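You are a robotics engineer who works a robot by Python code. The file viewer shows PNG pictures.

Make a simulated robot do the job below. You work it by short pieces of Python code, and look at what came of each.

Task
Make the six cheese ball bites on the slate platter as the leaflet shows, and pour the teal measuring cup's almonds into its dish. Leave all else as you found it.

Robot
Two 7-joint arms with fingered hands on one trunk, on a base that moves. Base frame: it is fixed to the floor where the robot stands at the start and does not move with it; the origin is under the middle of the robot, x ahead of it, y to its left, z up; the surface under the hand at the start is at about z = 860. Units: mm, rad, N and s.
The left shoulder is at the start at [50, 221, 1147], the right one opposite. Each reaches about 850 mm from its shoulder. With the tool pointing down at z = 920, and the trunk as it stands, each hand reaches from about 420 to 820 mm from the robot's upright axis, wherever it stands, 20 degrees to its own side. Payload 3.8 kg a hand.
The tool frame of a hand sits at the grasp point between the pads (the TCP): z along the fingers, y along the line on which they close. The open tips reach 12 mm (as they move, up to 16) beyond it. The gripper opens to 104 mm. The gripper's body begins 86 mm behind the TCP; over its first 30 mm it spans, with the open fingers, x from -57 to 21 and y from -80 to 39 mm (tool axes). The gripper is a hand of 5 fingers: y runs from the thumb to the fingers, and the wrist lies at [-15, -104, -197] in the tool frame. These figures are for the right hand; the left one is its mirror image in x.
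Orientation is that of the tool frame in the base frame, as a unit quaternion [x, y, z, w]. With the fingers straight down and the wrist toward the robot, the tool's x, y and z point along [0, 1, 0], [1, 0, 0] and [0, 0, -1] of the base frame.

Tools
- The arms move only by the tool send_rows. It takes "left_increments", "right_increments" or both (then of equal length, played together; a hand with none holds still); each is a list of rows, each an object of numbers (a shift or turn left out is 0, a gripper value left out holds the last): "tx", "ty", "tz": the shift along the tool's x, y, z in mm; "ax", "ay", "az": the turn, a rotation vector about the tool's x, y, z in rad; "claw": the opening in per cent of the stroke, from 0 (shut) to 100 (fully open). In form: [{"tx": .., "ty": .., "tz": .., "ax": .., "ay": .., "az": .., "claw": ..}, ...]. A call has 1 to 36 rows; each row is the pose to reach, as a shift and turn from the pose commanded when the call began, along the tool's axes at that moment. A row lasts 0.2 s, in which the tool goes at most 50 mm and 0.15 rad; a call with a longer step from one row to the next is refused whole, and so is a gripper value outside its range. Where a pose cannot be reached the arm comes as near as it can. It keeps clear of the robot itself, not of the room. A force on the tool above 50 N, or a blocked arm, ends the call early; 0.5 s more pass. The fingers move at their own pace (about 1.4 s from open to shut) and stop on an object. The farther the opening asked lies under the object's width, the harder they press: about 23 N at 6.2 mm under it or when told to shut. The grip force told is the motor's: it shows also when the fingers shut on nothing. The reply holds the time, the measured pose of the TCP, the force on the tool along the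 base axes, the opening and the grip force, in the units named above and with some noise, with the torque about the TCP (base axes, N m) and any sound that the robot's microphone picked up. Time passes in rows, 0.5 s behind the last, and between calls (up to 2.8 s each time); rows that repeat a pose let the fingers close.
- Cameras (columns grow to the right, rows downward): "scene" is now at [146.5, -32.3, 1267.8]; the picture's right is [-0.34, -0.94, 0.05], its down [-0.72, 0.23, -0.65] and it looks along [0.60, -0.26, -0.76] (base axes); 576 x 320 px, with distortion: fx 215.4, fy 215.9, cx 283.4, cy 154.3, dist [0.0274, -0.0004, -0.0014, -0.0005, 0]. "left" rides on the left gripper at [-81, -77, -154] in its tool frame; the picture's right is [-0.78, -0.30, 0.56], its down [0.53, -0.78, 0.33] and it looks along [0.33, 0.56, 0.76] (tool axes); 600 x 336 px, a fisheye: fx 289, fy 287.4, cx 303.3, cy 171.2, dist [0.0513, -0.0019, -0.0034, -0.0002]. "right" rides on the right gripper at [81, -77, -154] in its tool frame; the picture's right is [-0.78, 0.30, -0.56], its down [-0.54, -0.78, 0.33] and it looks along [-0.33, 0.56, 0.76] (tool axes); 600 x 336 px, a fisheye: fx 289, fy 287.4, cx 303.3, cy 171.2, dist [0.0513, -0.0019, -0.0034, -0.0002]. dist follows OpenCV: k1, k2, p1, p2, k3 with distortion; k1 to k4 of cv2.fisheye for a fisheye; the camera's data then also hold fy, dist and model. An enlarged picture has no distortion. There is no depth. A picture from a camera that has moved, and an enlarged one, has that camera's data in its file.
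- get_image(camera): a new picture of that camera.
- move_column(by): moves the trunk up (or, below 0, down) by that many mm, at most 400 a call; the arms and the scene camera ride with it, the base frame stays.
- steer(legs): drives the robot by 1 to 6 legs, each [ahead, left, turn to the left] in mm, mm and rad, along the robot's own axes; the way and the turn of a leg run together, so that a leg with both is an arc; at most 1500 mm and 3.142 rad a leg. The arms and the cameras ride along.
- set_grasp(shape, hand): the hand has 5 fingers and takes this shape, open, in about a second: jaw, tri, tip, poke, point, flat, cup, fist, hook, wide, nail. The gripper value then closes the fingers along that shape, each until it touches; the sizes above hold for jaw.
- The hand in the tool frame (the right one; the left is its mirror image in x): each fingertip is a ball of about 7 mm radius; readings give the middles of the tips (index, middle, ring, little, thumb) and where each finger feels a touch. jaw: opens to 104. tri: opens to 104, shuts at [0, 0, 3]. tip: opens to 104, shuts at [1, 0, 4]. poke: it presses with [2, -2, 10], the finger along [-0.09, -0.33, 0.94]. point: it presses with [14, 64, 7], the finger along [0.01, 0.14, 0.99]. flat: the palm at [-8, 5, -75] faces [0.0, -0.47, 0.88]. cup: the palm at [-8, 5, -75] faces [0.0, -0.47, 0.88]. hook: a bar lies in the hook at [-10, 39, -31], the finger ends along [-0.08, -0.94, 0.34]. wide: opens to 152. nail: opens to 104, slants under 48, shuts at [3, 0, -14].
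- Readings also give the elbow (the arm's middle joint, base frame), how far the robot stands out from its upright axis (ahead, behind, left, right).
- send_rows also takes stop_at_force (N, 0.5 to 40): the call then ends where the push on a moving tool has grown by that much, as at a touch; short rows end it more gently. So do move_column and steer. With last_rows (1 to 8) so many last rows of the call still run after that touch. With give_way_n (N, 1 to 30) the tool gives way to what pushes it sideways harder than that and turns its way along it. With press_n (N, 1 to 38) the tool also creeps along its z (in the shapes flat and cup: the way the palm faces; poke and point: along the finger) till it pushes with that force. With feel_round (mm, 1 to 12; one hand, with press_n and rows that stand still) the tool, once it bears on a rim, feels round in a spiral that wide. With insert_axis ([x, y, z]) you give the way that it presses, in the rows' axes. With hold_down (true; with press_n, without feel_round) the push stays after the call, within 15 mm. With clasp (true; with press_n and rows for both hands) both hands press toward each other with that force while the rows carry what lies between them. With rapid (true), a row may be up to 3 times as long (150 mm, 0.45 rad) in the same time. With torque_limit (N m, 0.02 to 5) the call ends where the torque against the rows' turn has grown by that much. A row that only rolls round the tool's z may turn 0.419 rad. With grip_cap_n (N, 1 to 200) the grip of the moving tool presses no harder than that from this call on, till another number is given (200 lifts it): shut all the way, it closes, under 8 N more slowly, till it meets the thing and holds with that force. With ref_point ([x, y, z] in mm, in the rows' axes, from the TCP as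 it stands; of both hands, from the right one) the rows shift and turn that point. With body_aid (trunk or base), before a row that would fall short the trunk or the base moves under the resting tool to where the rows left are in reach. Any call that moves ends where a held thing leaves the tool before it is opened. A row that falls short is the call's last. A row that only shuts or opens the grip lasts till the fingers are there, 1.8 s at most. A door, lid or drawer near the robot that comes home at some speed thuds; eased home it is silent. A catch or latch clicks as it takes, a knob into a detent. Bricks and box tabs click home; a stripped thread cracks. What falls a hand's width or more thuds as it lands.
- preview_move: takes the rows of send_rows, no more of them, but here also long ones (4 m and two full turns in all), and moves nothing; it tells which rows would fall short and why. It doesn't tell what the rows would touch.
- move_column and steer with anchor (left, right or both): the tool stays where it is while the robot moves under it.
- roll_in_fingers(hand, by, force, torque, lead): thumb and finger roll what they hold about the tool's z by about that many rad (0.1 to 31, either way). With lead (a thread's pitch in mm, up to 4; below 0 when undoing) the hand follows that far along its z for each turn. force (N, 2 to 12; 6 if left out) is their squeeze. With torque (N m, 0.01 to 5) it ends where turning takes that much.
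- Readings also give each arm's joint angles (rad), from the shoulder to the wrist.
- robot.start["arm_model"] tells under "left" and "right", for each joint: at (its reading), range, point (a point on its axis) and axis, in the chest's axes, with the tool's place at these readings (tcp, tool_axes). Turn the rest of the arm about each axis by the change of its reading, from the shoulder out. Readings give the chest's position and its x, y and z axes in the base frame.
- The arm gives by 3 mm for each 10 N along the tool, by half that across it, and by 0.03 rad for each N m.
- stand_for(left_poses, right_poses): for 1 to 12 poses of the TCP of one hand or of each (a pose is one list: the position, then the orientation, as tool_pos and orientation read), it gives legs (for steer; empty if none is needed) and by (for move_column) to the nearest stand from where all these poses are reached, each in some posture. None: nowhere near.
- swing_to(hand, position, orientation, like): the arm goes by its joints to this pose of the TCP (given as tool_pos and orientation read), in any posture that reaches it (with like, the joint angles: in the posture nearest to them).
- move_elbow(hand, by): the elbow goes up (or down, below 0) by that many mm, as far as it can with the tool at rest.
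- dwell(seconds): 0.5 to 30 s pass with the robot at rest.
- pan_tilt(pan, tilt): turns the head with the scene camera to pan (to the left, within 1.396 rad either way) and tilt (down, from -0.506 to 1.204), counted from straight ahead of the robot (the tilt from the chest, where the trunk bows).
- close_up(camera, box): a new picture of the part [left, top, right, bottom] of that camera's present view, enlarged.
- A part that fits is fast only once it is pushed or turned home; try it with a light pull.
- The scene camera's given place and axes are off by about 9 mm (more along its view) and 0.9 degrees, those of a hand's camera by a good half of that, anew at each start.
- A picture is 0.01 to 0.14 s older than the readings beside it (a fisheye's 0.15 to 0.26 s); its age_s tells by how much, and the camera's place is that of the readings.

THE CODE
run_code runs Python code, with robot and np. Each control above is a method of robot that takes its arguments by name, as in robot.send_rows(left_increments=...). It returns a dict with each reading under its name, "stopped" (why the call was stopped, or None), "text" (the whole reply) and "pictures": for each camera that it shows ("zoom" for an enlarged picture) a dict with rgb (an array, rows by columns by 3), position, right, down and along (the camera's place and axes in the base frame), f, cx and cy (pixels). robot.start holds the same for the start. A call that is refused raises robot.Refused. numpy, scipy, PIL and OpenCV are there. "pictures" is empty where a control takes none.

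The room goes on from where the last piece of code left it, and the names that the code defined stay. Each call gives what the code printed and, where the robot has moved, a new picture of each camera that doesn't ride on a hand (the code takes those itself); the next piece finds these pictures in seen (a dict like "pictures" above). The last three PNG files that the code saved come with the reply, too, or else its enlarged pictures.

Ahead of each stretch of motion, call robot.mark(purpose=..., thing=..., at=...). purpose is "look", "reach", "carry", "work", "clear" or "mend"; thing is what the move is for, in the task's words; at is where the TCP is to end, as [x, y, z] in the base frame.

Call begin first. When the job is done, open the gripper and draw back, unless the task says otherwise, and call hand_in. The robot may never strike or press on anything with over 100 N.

Request:
begin()

```text
The code runs in /workdir/runs/start0.
time_s: 0.0
left_tool_pos: [503.6, 27.7, 1016.6]
left_orientation: [0.707, 0.707, 0.0, -0.001]
left_wrist_force: [0.5, 0.7, -0.2]
left_torque: [0.0, 0.0, 0.01]
left_width: 103.9
left_grip_force: 0.0
left_shape: jaw
left_fingertips: [[-5.6, 58.5, 3.6], [11.1, 58.7, 3.6], [27.6, 60.2, -0.1], [42.9, 56.5, -18.5], [0.2, -58.8, 1.6]]
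left_joint angles: [1.108, 0.251, -0.745, 1.955, 0.44, -1.995, 0.88]
left_elbow: [299.5, 271.8, 1001.8]
right_tool_pos: [451.7, -388.8, 1061.5]
right_orientation: [0.707, 0.707, 0.0, 0.0]
right_wrist_force: [-0.2, 0.6, -0.1]
right_torque: [-0.01, 0.03, -0.02]
right_width: 103.4
right_grip_force: 0.1
right_shape: jaw
right_fingertips: [[6.7, 58.2, 2.4], [-11.6, 59.2, 4.0], [-28.0, 59.1, 0.5], [-43.0, 56.9, -19.5], [0.1, -58.8, 2.2]]
right_joint angles: [0.62, 1.932, -0.304, 2.08, 1.681, -0.988, 0.45]
right_elbow: [33.6, -495.1, 1244.2]
trunk travel left (down, up): [-225.0, 231.0]
robot x, y, heading: [-1.7, 2.0, -0.0]
stands out: [580.0, 316.0, 340.0, 571.0]
chest position: [11.2, -1.4, 1152.9]
chest axes: [[0.99, 0.0, -0.141], [0.0, 1.0, 0.0001], [0.141, -0.0001, 0.99]]
head pan, tilt: [-0.351, 0.724]
at 0 s; pictures: scene
```

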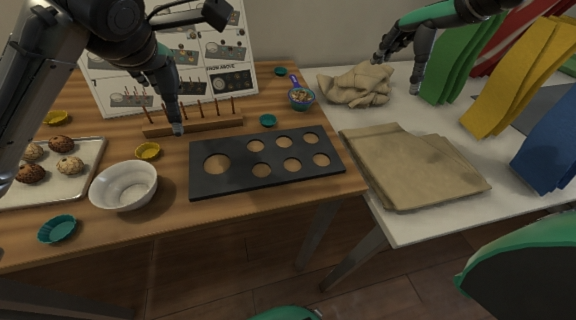

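```python
from PIL import Image
import cv2
print(robot.start.keys())
print(robot.start['arm_model'])
def save(p,name,scale=1):
    im=Image.fromarray(p['rgb'])
    if scale!=1: im=im.resize((int(im.width*scale),int(im.height*scale)),Image.LANCZOS)
    im.save(name)
r=robot.get_image(camera='scene'); print({k:v for k,v in r['pictures']['scene'].items() if k!='rgb'})
save(r['pictures']['scene'],'s0.png',2.5)
r=robot.close_up(camera='scene',box=[70,0,270,125]); print(r['pictures']['zoom']['rgb'].shape); save(r['pictures']['zoom'],'z0.png')
r=robot.get_image(camera='left'); save(r['pictures']['left'],'l0.png',2)
```

```text
dict_keys(['stopped', 'text', 'time_s', 'left_tool_pos', 'left_orientation', 'left_wrist_force', 'left_torque', 'left_width', 'left_grip_force', 'left_shape', 'left_fingertips', 'left_joint angles', 'left_elbow', 'right_tool_pos', 'right_orientation', 'right_wrist_force', 'right_torque', 'right_width', 'right_grip_force', 'right_shape', 'right_fingertips', 'right_joint angles', 'right_elbow', 'trunk travel left (down, up)', 'robot x, y, heading', 'stands out', 'chest position', 'chest axes', 'head pan, tilt', 'pictures', 'arm_model'])
{'left': {'at': [1.10846, 0.2522, -0.74526, 1.95512, 0.43965, -1.99404, 0.87947], 'range': [[-1.15192, 2.96706], [-0.40143, 2.56563], [-2.56563, 2.56563], [0.03491, 2.51327], [-2.86234, 2.86234], [-2.00713, 2.00713], [-3.00197, 3.00197]], 'point': [[39.7, 152.2, 0.2], [39.7, 221.2, 0.2], [115.7, 243.1, -37.6], [307.0, 274.6, -108.7], [348.6, 200.5, -40.4], [375.2, 43.8, 116.1], [414.2, 43.8, 77.3]], 'axis': [[0.0, -1.0, 0.0001], [0.4459, 0.0001, 0.8951], [-0.8668, -0.2495, 0.4318], [-0.1383, -0.7117, -0.6887], [-0.1193, 0.7023, -0.7018], [-0.5437, -0.6376, -0.5457], [-0.7085, 0.0001, 0.7057]], 'slides': [False, False, False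, False, False, False, False], 'tcp': [506.4, 28.8, -64.4], 'tool_axes': [[0.0, 1.0, -0.0001], [0.99, 0.0, 0.1411], [0.1411, -0.0001, -0.99]]}, 'right': {'at': [0.61959, 1.93156, -0.30456, 2.07956, 1.68128, -0.98838, 0.4496], 'range': [[-1.15192, 2.96706], [-0.40143, 2.56563], [-2.56563, 2.56563], [0.03491, 2.51327], [-2.86234, 2.86234], [-2.00713, 2.00713], [-3.00197, 3.00197]], 'point': [[39.7, -152.0, 0.2], [39.7, -221.0, 0.3], [21.7, -303.0, 25.4], [7.6, -497.3, 93.8], [112.5, -484.9, 121.1], [317.7, -403.8, 153.3], [356.7, -403.8, 114.5]], 'axis': [[0.0, -1.0, 0.0001], [-0.814, 0.0, -0.5809], [-0.205, -0.9356, 0.2873], [-0.2745, 0.3368, 0.9007], [0.9203, 0.3634, 0.1446], [0.3072, -0.9005, 0.3079], [0.7084, 0.0003, -0.7058]], 'slides': [False, False, False, False, False, False, False], 'tcp': [448.9, -388.8, -27.2], 'tool_axes': [[-0.0005, 1.0, -0.0001], [0.99, 0.0005, 0.141], [0.141, 0.0, -0.99]]}}
{'position': array([ 146.5,  -32.3, 1267.8]), 'right': array([-0.3401, -0.9392,  0.0484]), 'down': array([-0.7219,  0.2278, -0.6534]), 'along': array([ 0.6027, -0.2571, -0.7554]), 'f': 215.4, 'cx': 283.4, 'cy': 154.3, 'fy': 215.9, 'dist': array([ 0.0274, -0.0004, -0.0014, -0.0005,  0.    ]), 'model': 'radial', 'age_s': 0.049}
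(320, 576, 3)
at 0 s; pictures: s0.png, z0.png, l0.png
```

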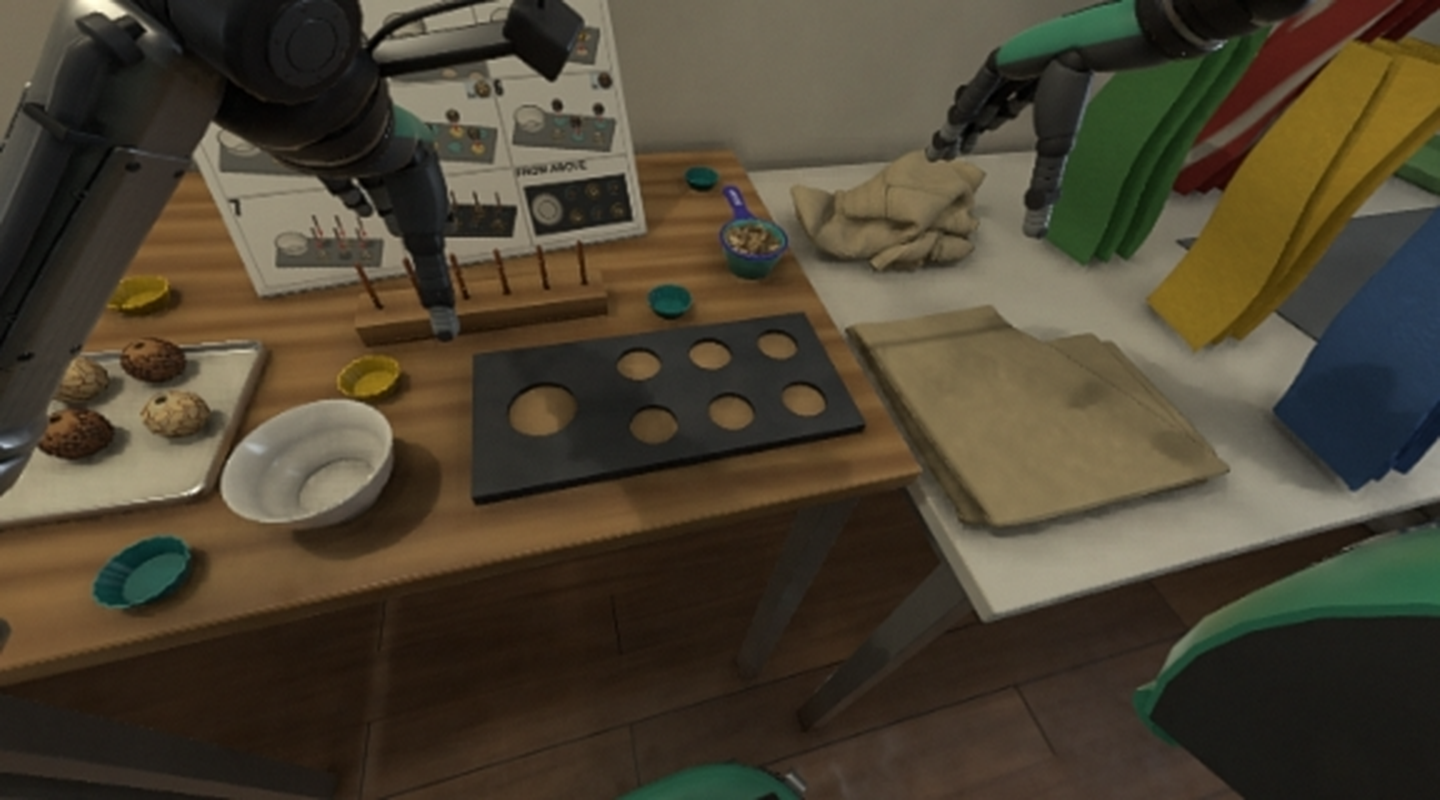

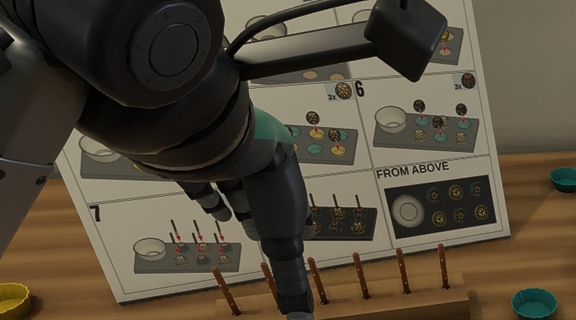

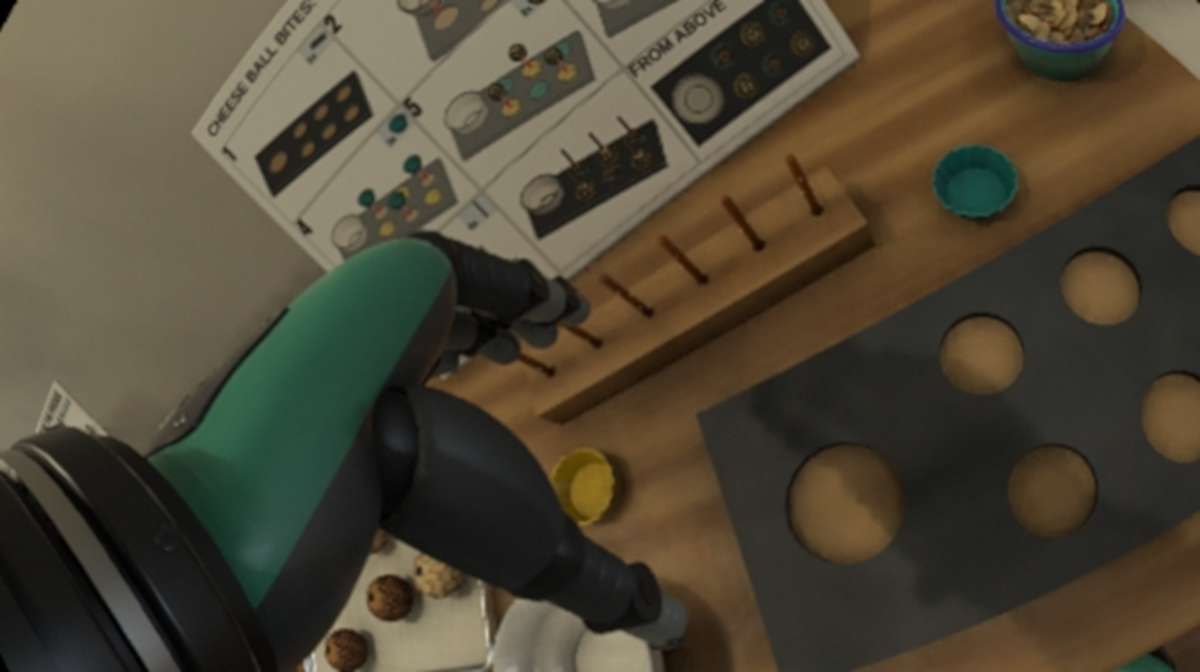

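```python
r=robot.close_up(camera='left',box=[85,0,300,140]); print(r['pictures']['zoom']['rgb'].shape); save(r['pictures']['zoom'],'z0.png',2)
r=robot.close_up(camera='left',box=[240,0,440,140]); save(r['pictures']['zoom'],'z1.png',2)
r=robot.get_image(camera='right'); save(r['pictures']['right'],'l0.png',2)
```

```text
(600, 600, 3)
at 0 s; pictures: z0.png, z1.png, l0.png
```

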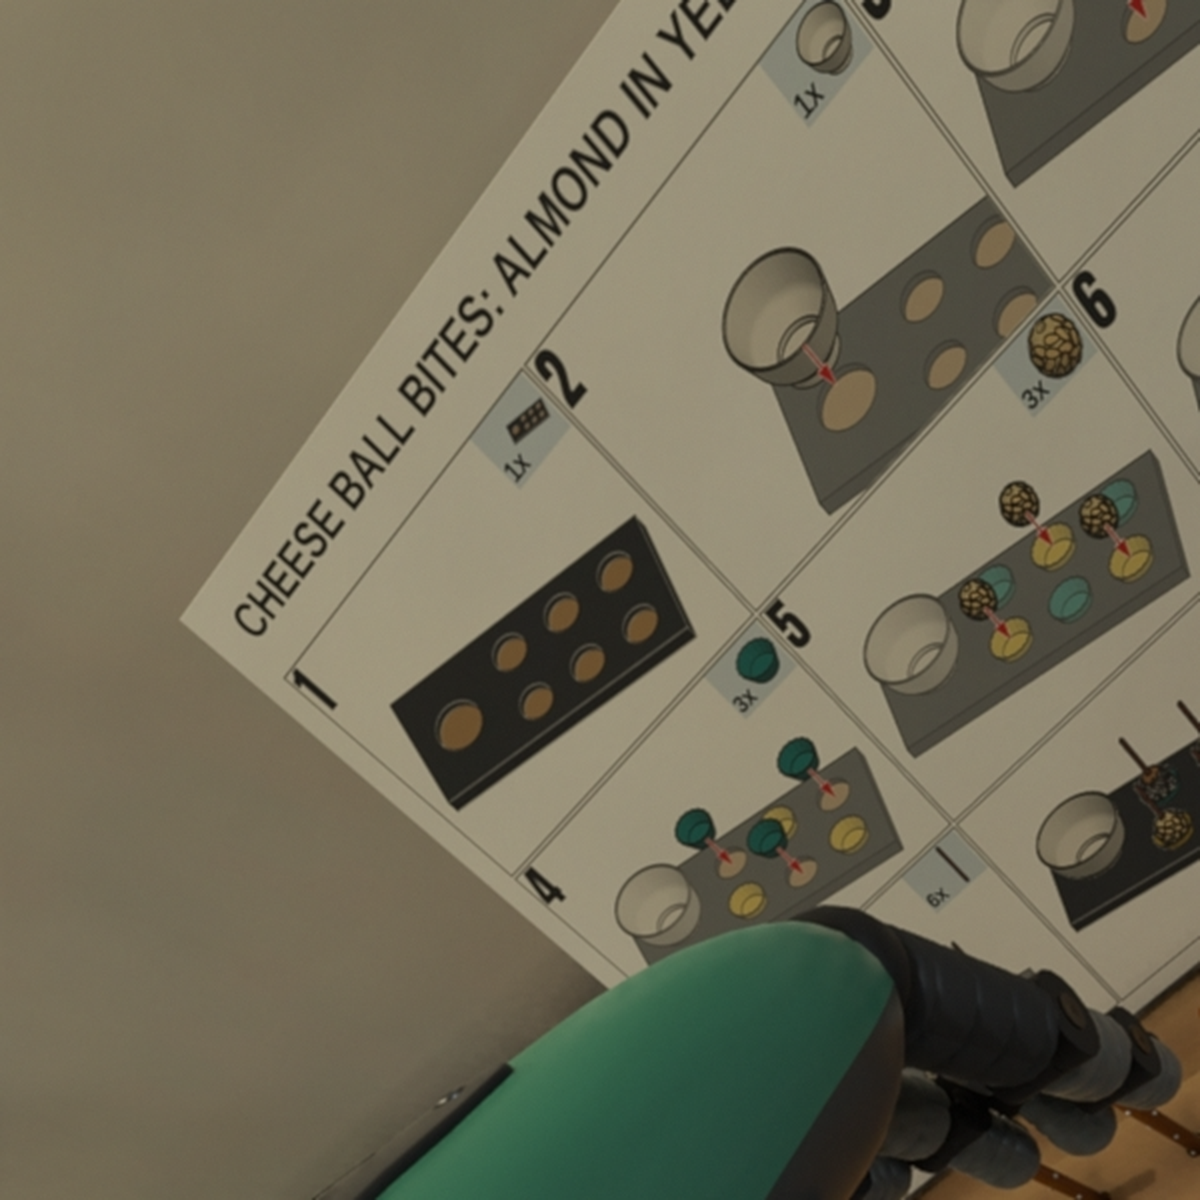

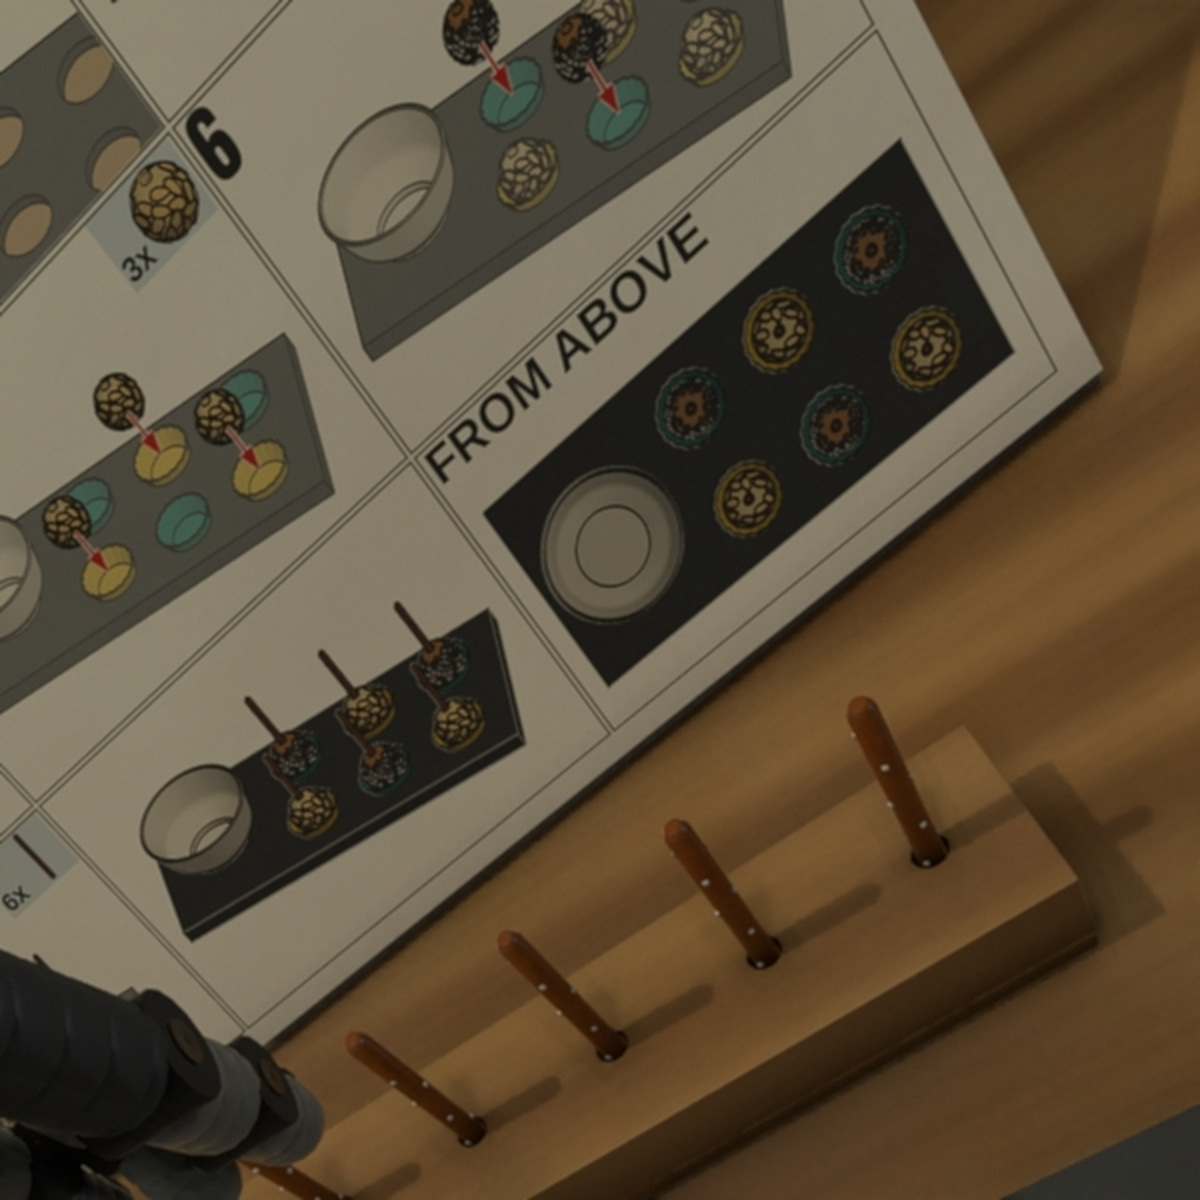

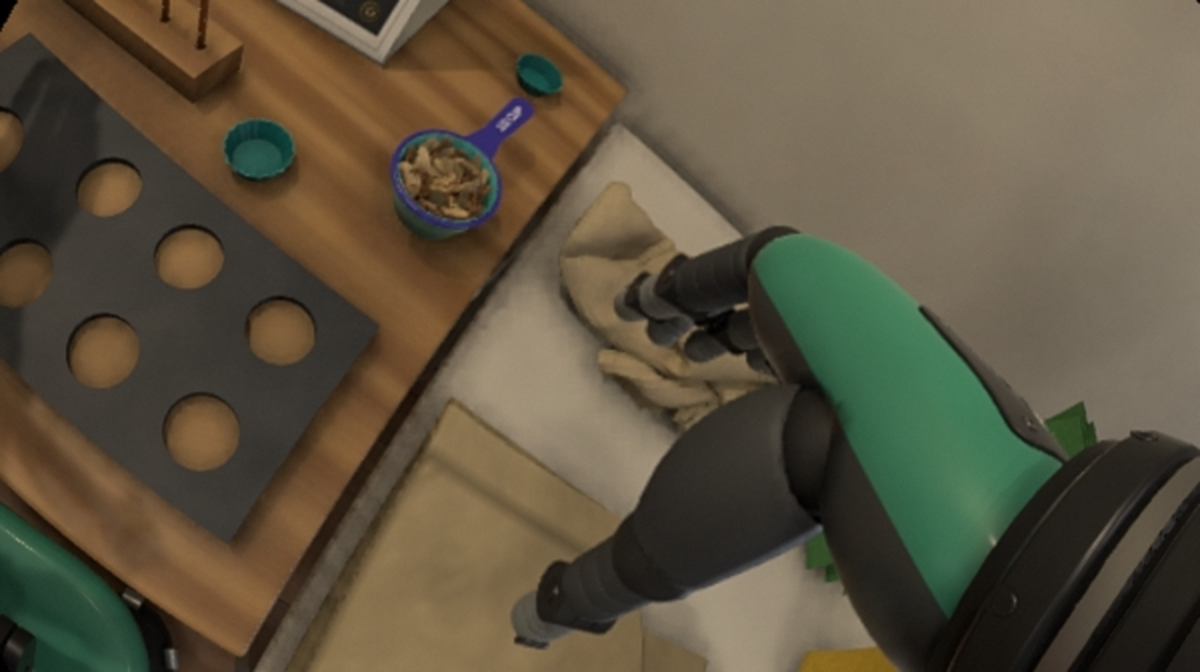

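```python
P0=robot.get_image(camera='scene')['pictures']['scene']
L0=robot.get_image(camera='left')['pictures']['left']
R0=robot.get_image(camera='right')['pictures']['right']
# hi-res tiles from the start stand
def tiles(cam,boxes):
    return [robot.close_up(camera=cam,box=b)['pictures']['zoom'] for b in boxes]
T0=tiles('scene',[[x,y,x+120,y+67] for x in (0,80,160,240) for y in (50,100,150,190)])
TL0=tiles('left',[[x,y,x+110,y+110] for x in (140,220,300,380,460,490) for y in (0,75,150,226)])
TR0=tiles('right',[[x,y,x+110,y+110] for x in (0,75,150,220) for y in (0,75,150)])
robot.mark(purpose='look',thing='the table left of the platter')
r=robot.pan_tilt(pan=0.55,tilt=0.62)
print(r['text'])
save(r['pictures']['scene'],'s0.png',2.5)
```

```text
time_s: 1.6
left_tool_pos: [503.6, 27.7, 1016.7]
left_orientation: [0.707, 0.707, 0.0, -0.001]
left_wrist_force: [0.1, 0.1, 0.2]
left_torque: [0.02, -0.01, 0.05]
left_width: 103.9
left_grip_force: 0.0
left_shape: jaw
left_fingertips: [[-5.6, 58.5, 3.6], [11.1, 58.7, 3.6], [27.6, 60.2, -0.1], [42.9, 56.5, -18.5], [0.2, -58.8, 1.6]]
left_joint angles: [1.108, 0.251, -0.745, 1.955, 0.44, -1.993, 0.88]
left_elbow: [299.5, 271.8, 1001.8]
right_tool_pos: [451.7, -388.8, 1061.5]
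right_orientation: [0.707, 0.707, 0.0, 0.0]
right_wrist_force: [-0.7, 0.4, -0.9]
right_torque: [0.01, 0.01, 0.03]
right_width: 103.4
right_grip_force: 0.1
right_shape: jaw
right_fingertips: [[6.7, 58.2, 2.4], [-11.6, 59.2, 4.0], [-28.0, 59.1, 0.5], [-43.0, 56.9, -19.5], [0.1, -58.8, 2.2]]
right_joint angles: [0.62, 1.932, -0.304, 2.08, 1.681, -0.988, 0.45]
right_elbow: [33.6, -495.1, 1244.2]
trunk travel left (down, up): [-225.0, 231.0]
robot x, y, heading: [-1.7, 2.0, -0.0]
stands out: [580.0, 316.0, 340.0, 571.0]
chest position: [11.2, -1.4, 1152.9]
chest axes: [[0.99, 0.0, -0.141], [0.0, 1.0, 0.0001], [0.141, -0.0001, 0.99]]
head pan, tilt: [0.548, 0.62]
Traceback (most recent call last):
  File "code3", line 14, in <module>
    save(r['pictures']['scene'],'s0.png',2.5)
         ~~~~~~~~~~~~~^^^^^^^^^
KeyError: 'scene'
at 2 s; pictures: scene, 060_zoom.png, 061_zoom.png, 062_zoom.png
```

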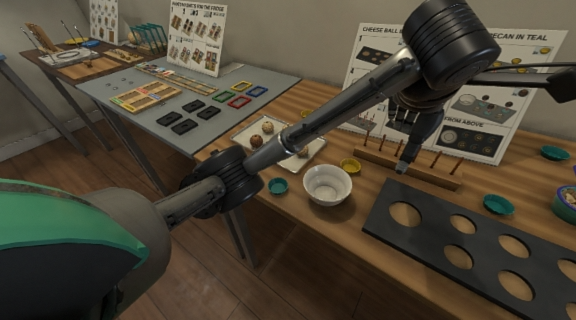

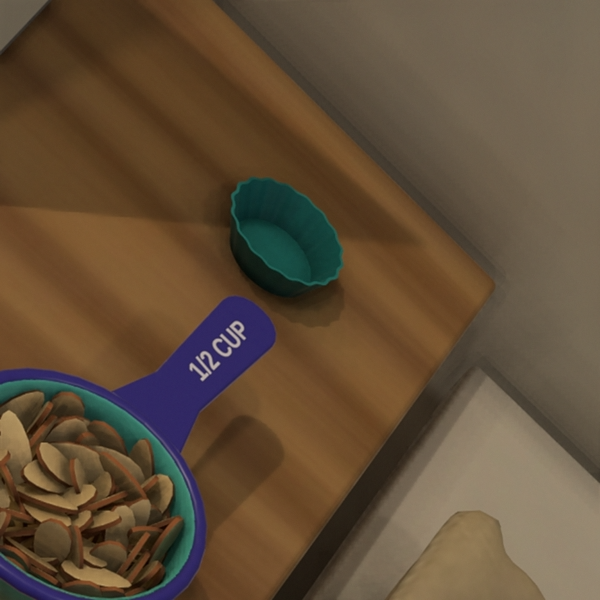

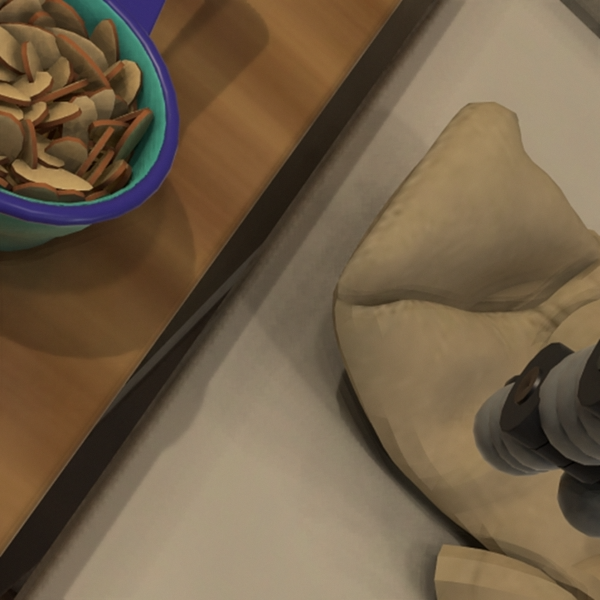

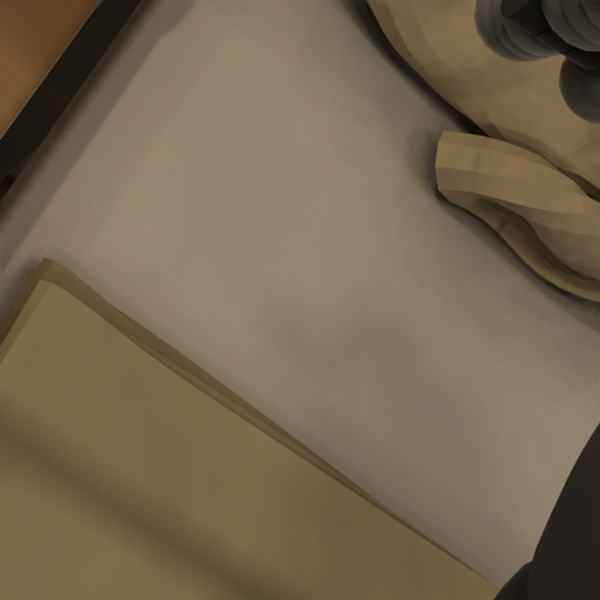

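```python
P1=robot.get_image(camera='scene')['pictures']['scene']
def Z(cam,box,name=None,scale=2):
    p=robot.close_up(camera=cam,box=box)['pictures']['zoom']
    if name: save(p,name,scale)
    return p
A1=Z('scene',[190,90,390,215],'z0.png',2.5)
A2=Z('scene',[340,10,576,170],'z1.png',2.5)
A3=Z('scene',[340,130,576,320],'z2.png',2.5)
print({k:v for k,v in A1.items() if k!='rgb'})
```

```text
{'position': array([ 143.9,   51. , 1278.4]), 'right': array([ 0.5161, -0.8533, -0.0736]), 'down': array([-0.6054, -0.3026, -0.7362]), 'along': array([ 0.6059,  0.4245, -0.6728]), 'f': 553.9, 'cx': 271.0, 'cy': 164.2, 'age_s': 0.046}
at 2 s; pictures: z0.png, z1.png, z2.png
```

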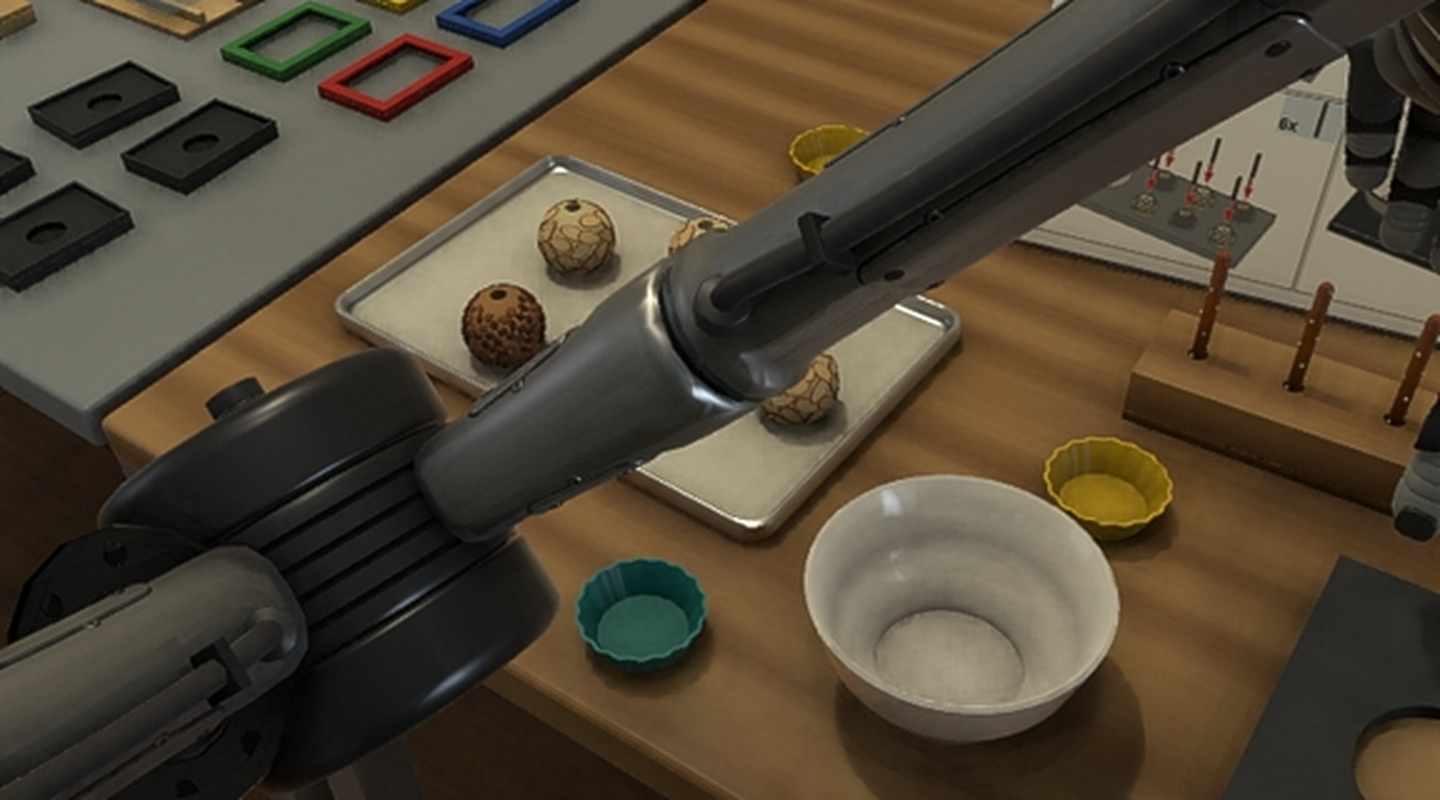

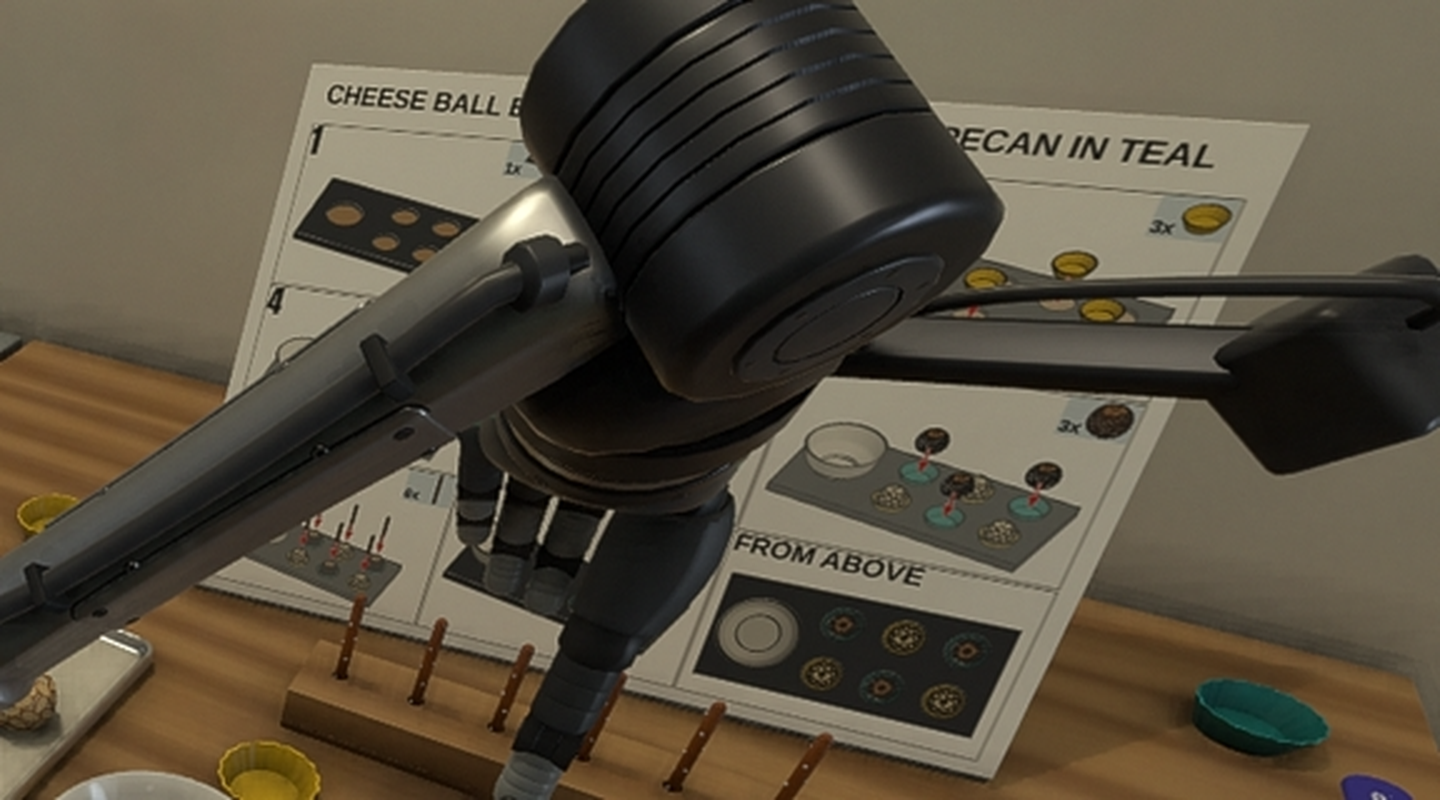

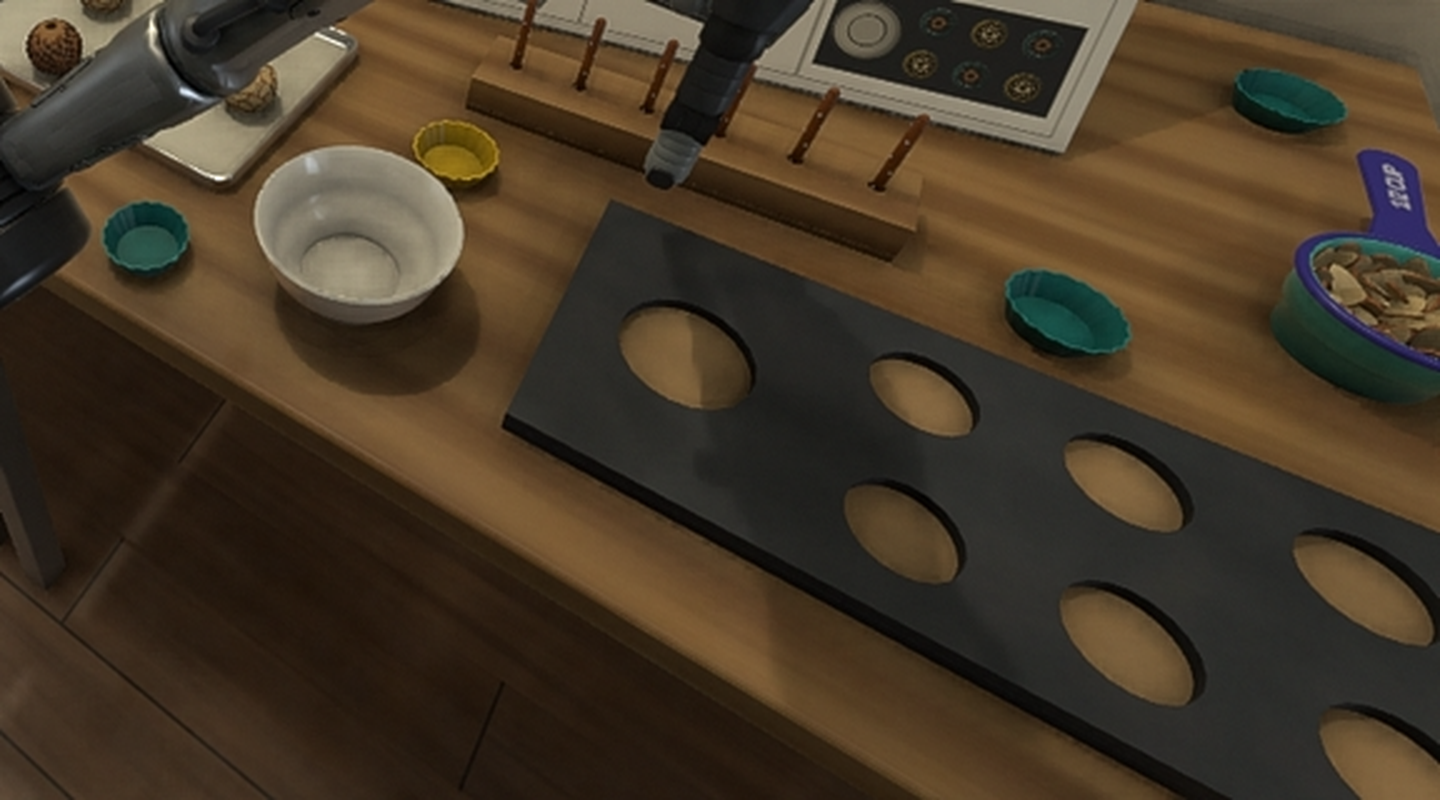

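```python
from scipy.spatial.transform import Rotation as Rot, Slerp
from scipy.optimize import least_squares
import os,pickle
def camR(p): 
    M=np.array([p['right'],p['down'],p['along']],float)
    u,s,vt=np.linalg.svd(M); return u@vt
def proj(p,X):
    X=np.atleast_2d(np.array(X,float)); c=(X-p['position'])@camR(p).T
    x=c[:,0]/c[:,2]; y=c[:,1]/c[:,2]; fy=p.get('fy',p['f']); m=p.get('model')
    if m=='radial':
        k1,k2,p1,p2,k3=p['dist']; r2=x*x+y*y; g=1+k1*r2+k2*r2**2+k3*r2**3
        x,y=x*g+2*p1*x*y+p2*(r2+2*x*x), y*g+p1*(r2+2*y*y)+2*p2*x*y
    elif m is not None:
        k=p['dist']; rr=np.hypot(c[:,0],c[:,1])+1e-12; th=np.arctan2(rr,c[:,2]); td=th*(1+k[0]*th**2+k[1]*th**4+k[2]*th**6+k[3]*th**8)
        x=c[:,0]/rr*td; y=c[:,1]/rr*td
    uv=np.stack([p['f']*x+p['cx'],fy*y+p['cy']],1)
    if m!='fisheye': uv[c[:,2]<=0]=-1e4
    return uv
def ray(p,u,v):
    fy=p.get('fy',p['f']); m=p.get('model')
    K=np.array([[p['f'],0,p['cx']],[0,fy,p['cy']],[0,0,1.]]); pt=np.array([[[u,v]]],float)
    if m=='radial': x,y=cv2.undistortPoints(pt,K,np.array(p['dist'],float))[0,0]
    elif m is not None: x,y=cv2.fisheye.undistortPoints(pt,K,np.array(p['dist'],float))[0,0]
    else: x,y=(u-p['cx'])/p['f'],(v-p['cy'])/fy
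    d=camR(p).T@np.array([x,y,1]); return d/np.linalg.norm(d)
def onz(p,u,v,z):
    d=ray(p,u,v); return p['position']+d*(z-p['position'][2])/d[2]
def tri(obs):
    A=np.zeros((3,3)); b=np.zeros(3)
    for p,u,v in obs:
        d=ray(p,u,v); M=np.eye(3)-np.outer(d,d); A+=M; b+=M@p['position']
    X=np.linalg.solve(A,b)
    return X,[np.linalg.norm(np.cross(X-p['position'],ray(p,u,v))).round(1) for p,u,v in obs]
def ortho(ps,z,x0,x1,y0,y1,res=1.,grid=50):
    # up = +x, left=+y
    xs=np.arange(x1,x0,-res); ys=np.arange(y1,y0,-res)
    XX,YY=np.meshgrid(xs,ys,indexing='ij'); pts=np.stack([XX.ravel(),YY.ravel(),np.full(XX.size,z)],1)
    out=np.zeros(XX.shape+(3,),np.uint8)
    for p in ps:
        uv=proj(p,pts).astype(np.float32); h,w=p['rgb'].shape[:2]
        im=cv2.remap(p['rgb'],uv[:,0].reshape(XX.shape),uv[:,1].reshape(XX.shape),cv2.INTER_CUBIC)
        ok=((uv[:,0]>1)&(uv[:,0]<w-2)&(uv[:,1]>1)&(uv[:,1]<h-2)).reshape(XX.shape); out[ok]=im[ok]
    out=(255*(out/255.)**0.75).astype(np.uint8)
    if grid:
        ov=out.copy()
        for x in np.arange(np.ceil(x0/grid)*grid,x1,grid):
            i=int(round((x1-x)/res)); cv2.line(ov,(0,i),(ov.shape[1],i),(0,255,255),1); cv2.putText(out,str(int(x)),(2,i-2),0,0.45,(255,255,255),1);cv2.putText(ov,str(int(x)),(2,i-2),0,0.45,(255,255,255),1)
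        for y in np.arange(np.ceil(y0/grid)*grid,y1,grid):
            j=int(round((y1-y)/res)); cv2.line(ov,(j,0),(j,ov.shape[0]),(0,255,255),1); cv2.putText(out,str(int(y)),(j+2,12),0,0.45,(255,255,255),1);cv2.putText(ov,str(int(y)),(j+2,12),0,0.45,(255,255,255),1)
        out=cv2.addWeighted(out,0.7,ov,0.3,0)
    return out
def sv(a,name): Image.fromarray(a).save(name)
print(L0.get('model'),{k:v for k,v in TL0[0].items() if k!='rgb'})
T1=tiles('scene',[[x,y,x+120,y+67] for x in (190,270,350,456) for y in (80,130,180,253)])
sv(ortho([P0]+T0,860,280,900,-450,650,0.75),'o0.png')
sv(ortho([P1]+T1,860,280,900,-450,650,0.75),'o1.png')
sv(ortho([L0]+TL0,860,280,900,-450,650,0.75),'o2.png')
```

```text
fisheye {'position': array([ 426.8,  -53. , 1169.3]), 'right': array([-0.2961, -0.7755, -0.5576]), 'down': array([-0.7773,  0.5349, -0.3312]), 'along': array([ 0.5552,  0.3354, -0.7612]), 'f': 1145.9, 'cx': 811.0, 'cy': 849.6, 'age_s': 0.194}
at 2 s; pictures: o0.png, o1.png, o2.png
```

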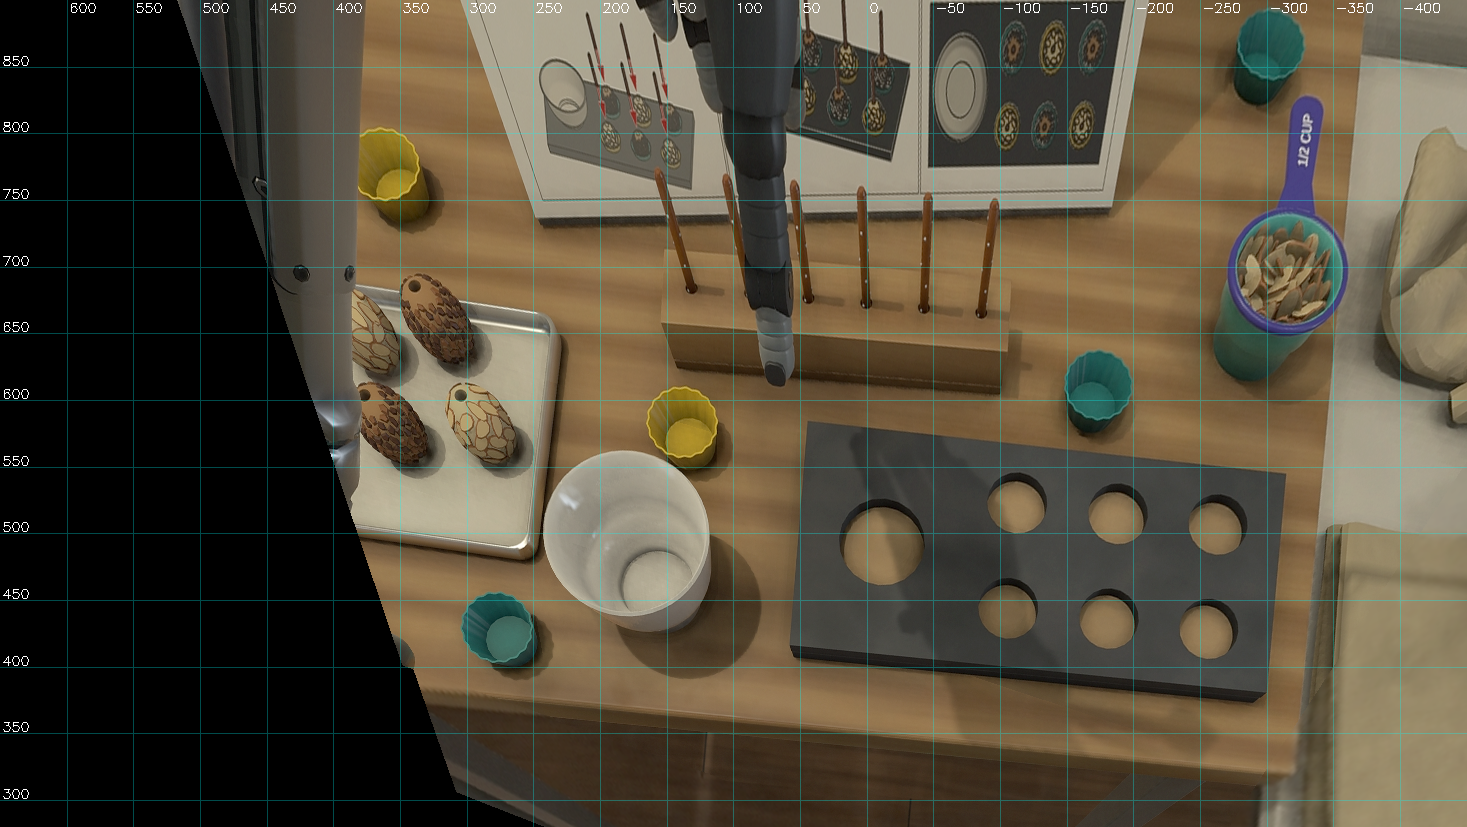

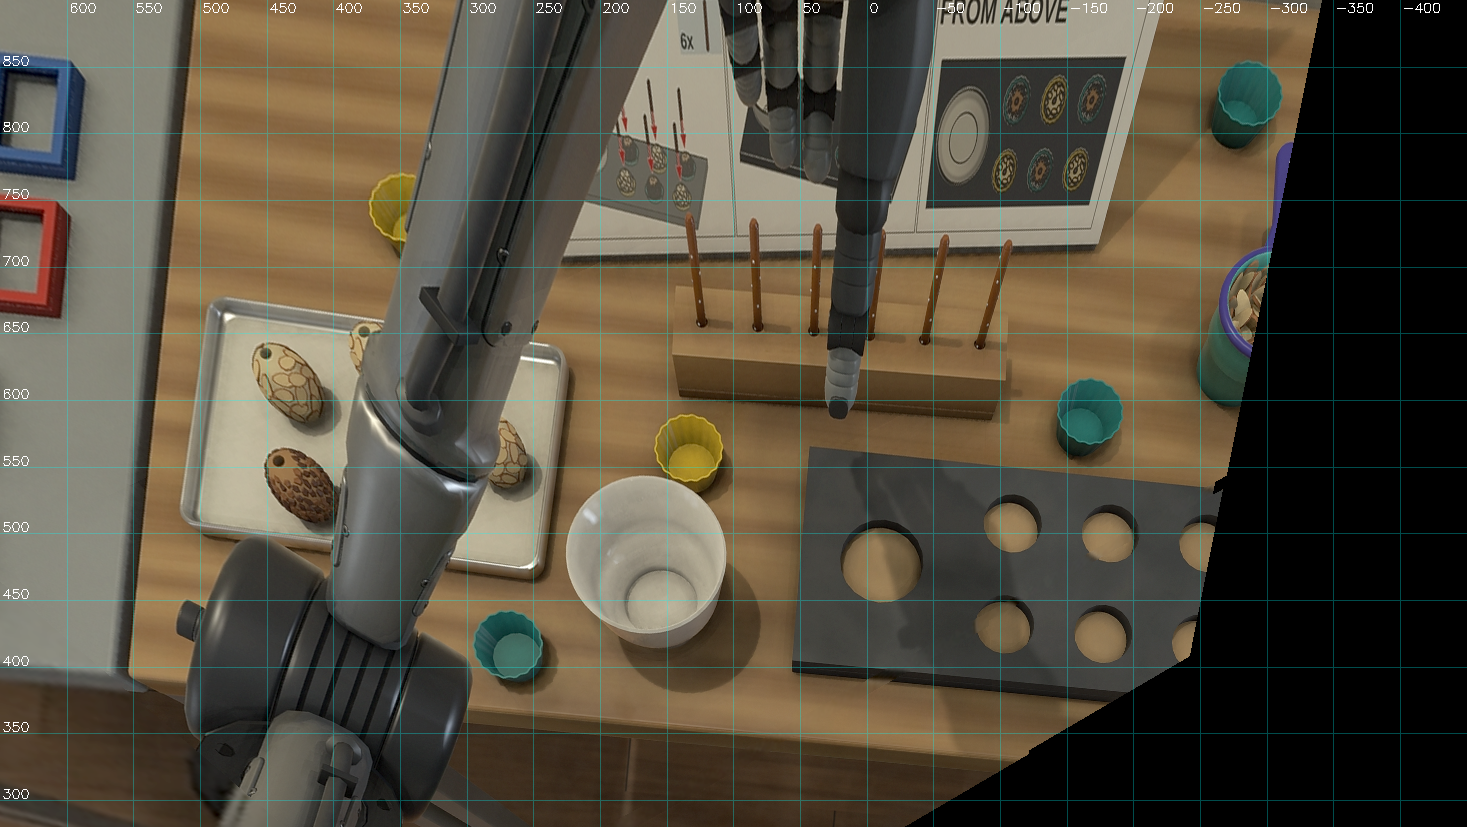

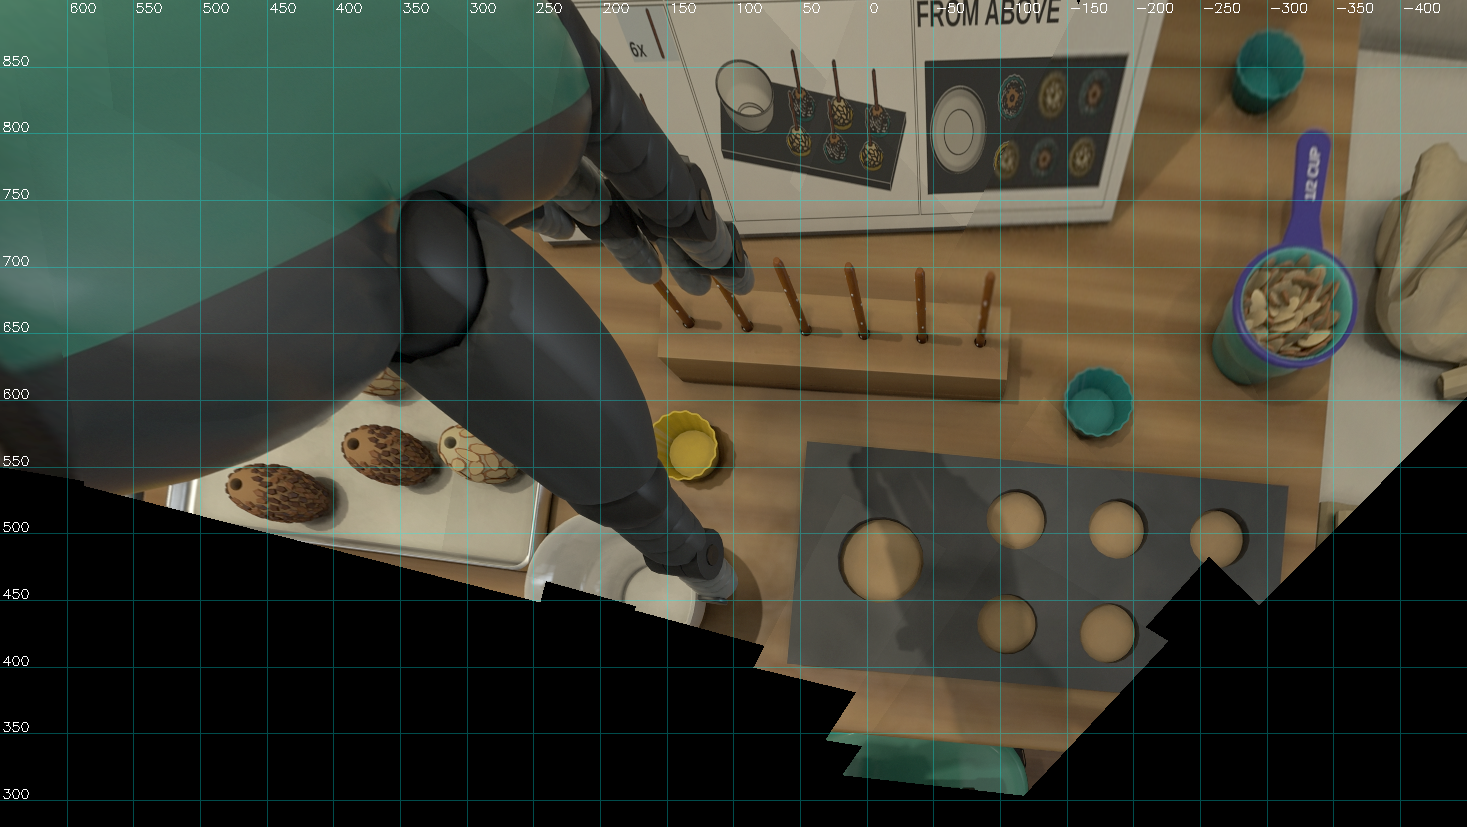

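```python
from scipy import ndimage as ndi
CORR={'scene':np.zeros(6),'left':np.zeros(6),'right':np.zeros(6)}
def tag(ps,cam):
    for p in ps: p['cam']=cam
tag([P0,P1,A1,A2,A3]+T0+T1,'scene'); tag([L0]+TL0,'left'); tag([R0]+TR0,'right')
def corr(p,c=None):
    c=CORR[p['cam']] if c is None else c
    R=camR(p); q=dict(p); q['position']=p['position']+R.T@c[:3]
    R2=Rot.from_rotvec(c[3:]).as_matrix().T@R
    q['right'],q['down'],q['along']=R2
    return q
def C(ps): return [corr(p) for p in ps] if isinstance(ps,list) else corr(ps)
def orth_raw(ps,z,xc,yc,half,res):
    n=int(2*half/res); xs=xc+half-res*np.arange(n); ys=yc+half-res*np.arange(n)
    XX,YY=np.meshgrid(xs,ys,indexing='ij'); pts=np.stack([XX.ravel(),YY.ravel(),np.full(XX.size,z)],1)
    out=np.zeros(XX.shape+(3,),np.uint8); best=np.full(XX.shape,-1.)
    for p in ps:
        uv=proj(p,pts).astype(np.float32); h,w=p['rgb'].shape[:2]
        m=np.minimum(np.minimum(uv[:,0],w-1-uv[:,0]),np.minimum(uv[:,1],h-1-uv[:,1])).reshape(XX.shape)
        if m.max()<1: continue
        im=cv2.remap(p['rgb'],uv[:,0].reshape(XX.shape),uv[:,1].reshape(XX.shape),cv2.INTER_CUBIC)
        sc=np.where(m>1,m+p['f'],-1); ok=sc>best; out[ok]=im[ok]; best[ok]=sc[ok]
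    return out,best>0
def hole_pts(ps,z,xc,yc,r,n=48):
    # boundary of the cork patch, as directions in the (uncorrected) camera frame; ps are uncorrected pictures
    qs=C(ps); res=0.2; half=r+22
    im,ok=orth_raw(qs,z,xc,yc,half,res); f=ndi.gaussian_filter(im.astype(float),(1,1,0))
    g=f[...,0]-f[...,2]; m=(g>18)&ok
    lab,nn=ndi.label(m); c=int(half/res); k=lab[c,c]
    if k==0: return None
    mm=lab==k
    if mm[0].any() or mm[-1].any() or mm[:,0].any() or mm[:,-1].any() : 
        mm=ndi.binary_opening(mm,iterations=8); lab,nn=ndi.label(mm); k=lab[c,c]; mm=lab==k
    ci,cj=ndi.center_of_mass(mm); out=[]
    L=f[...,0]
    for a in np.linspace(0,2*np.pi,n,endpoint=False):
        s=np.arange(0.5*r/res,(r+6)/res,0.5); ii=ci+s*np.cos(a); jj=cj+s*np.sin(a)
        v=ndi.map_coordinates(L,[ii,jj],order=1); gg=ndi.map_coordinates(g,[ii,jj],order=1); o=ndi.map_coordinates(ok.astype(float),[ii,jj],order=1)
        if o.min()<0.99: continue
        d=-np.gradient(ndi.gaussian_filter1d(gg,2)); t=np.argmax(d)
        if d[t]<0.4: continue
        out.append([xc+half-res*ii[t],yc+half-res*jj[t],z])
    if len(out)<12: return None
    out=np.array(out); q=qs[0]; D=(out-q['position'])@camR(q).T
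    return D/np.linalg.norm(D,axis=1)[:,None]
H0={'D':(480,-10,31),'B1':(510,-111,21),'B2':(503,-186,21),'B3':(496,-261,21),'F1':(432,-104,21),'F2':(425,-180,21),'F3':(418,-255,21)}
OBS=[]
for name,ps,off in (('P0',[P0]+T0,(11,0)),('P1',[P1]+T1,(-5,4)),('L0',[L0]+TL0,(0,0)),('R0',[R0]+TR0,(0,0))):
    for h,(x,y,r_) in H0.items():
        D=hole_pts(ps[1:],860,x+off[0],y+off[1],r_)
        print(name,h,None if D is None else len(D),end='; ')
        if D is not None: OBS.append((name,ps[0],h,D))
sv(ortho([R0]+TR0,860,280,900,-450,200,0.75),'o2.png')
```

```text
P0 D 48; P0 B1 48; P0 B2 48; P0 B3 48; P0 F1 48; P0 F2 48; P0 F3 48; P1 D 48; P1 B1 48; P1 B2 29; P1 B3 30; P1 F1 32; P1 F2 48; P1 F3 None; L0 D 48; L0 B1 48; L0 B2 48; L0 B3 41; L0 F1 48; L0 F2 48; L0 F3 None; R0 D 48; R0 B1 48; R0 B2 48; R0 B3 48; R0 F1 40; R0 F2 48; R0 F3 48;
at 2 s; pictures: o2.png
```

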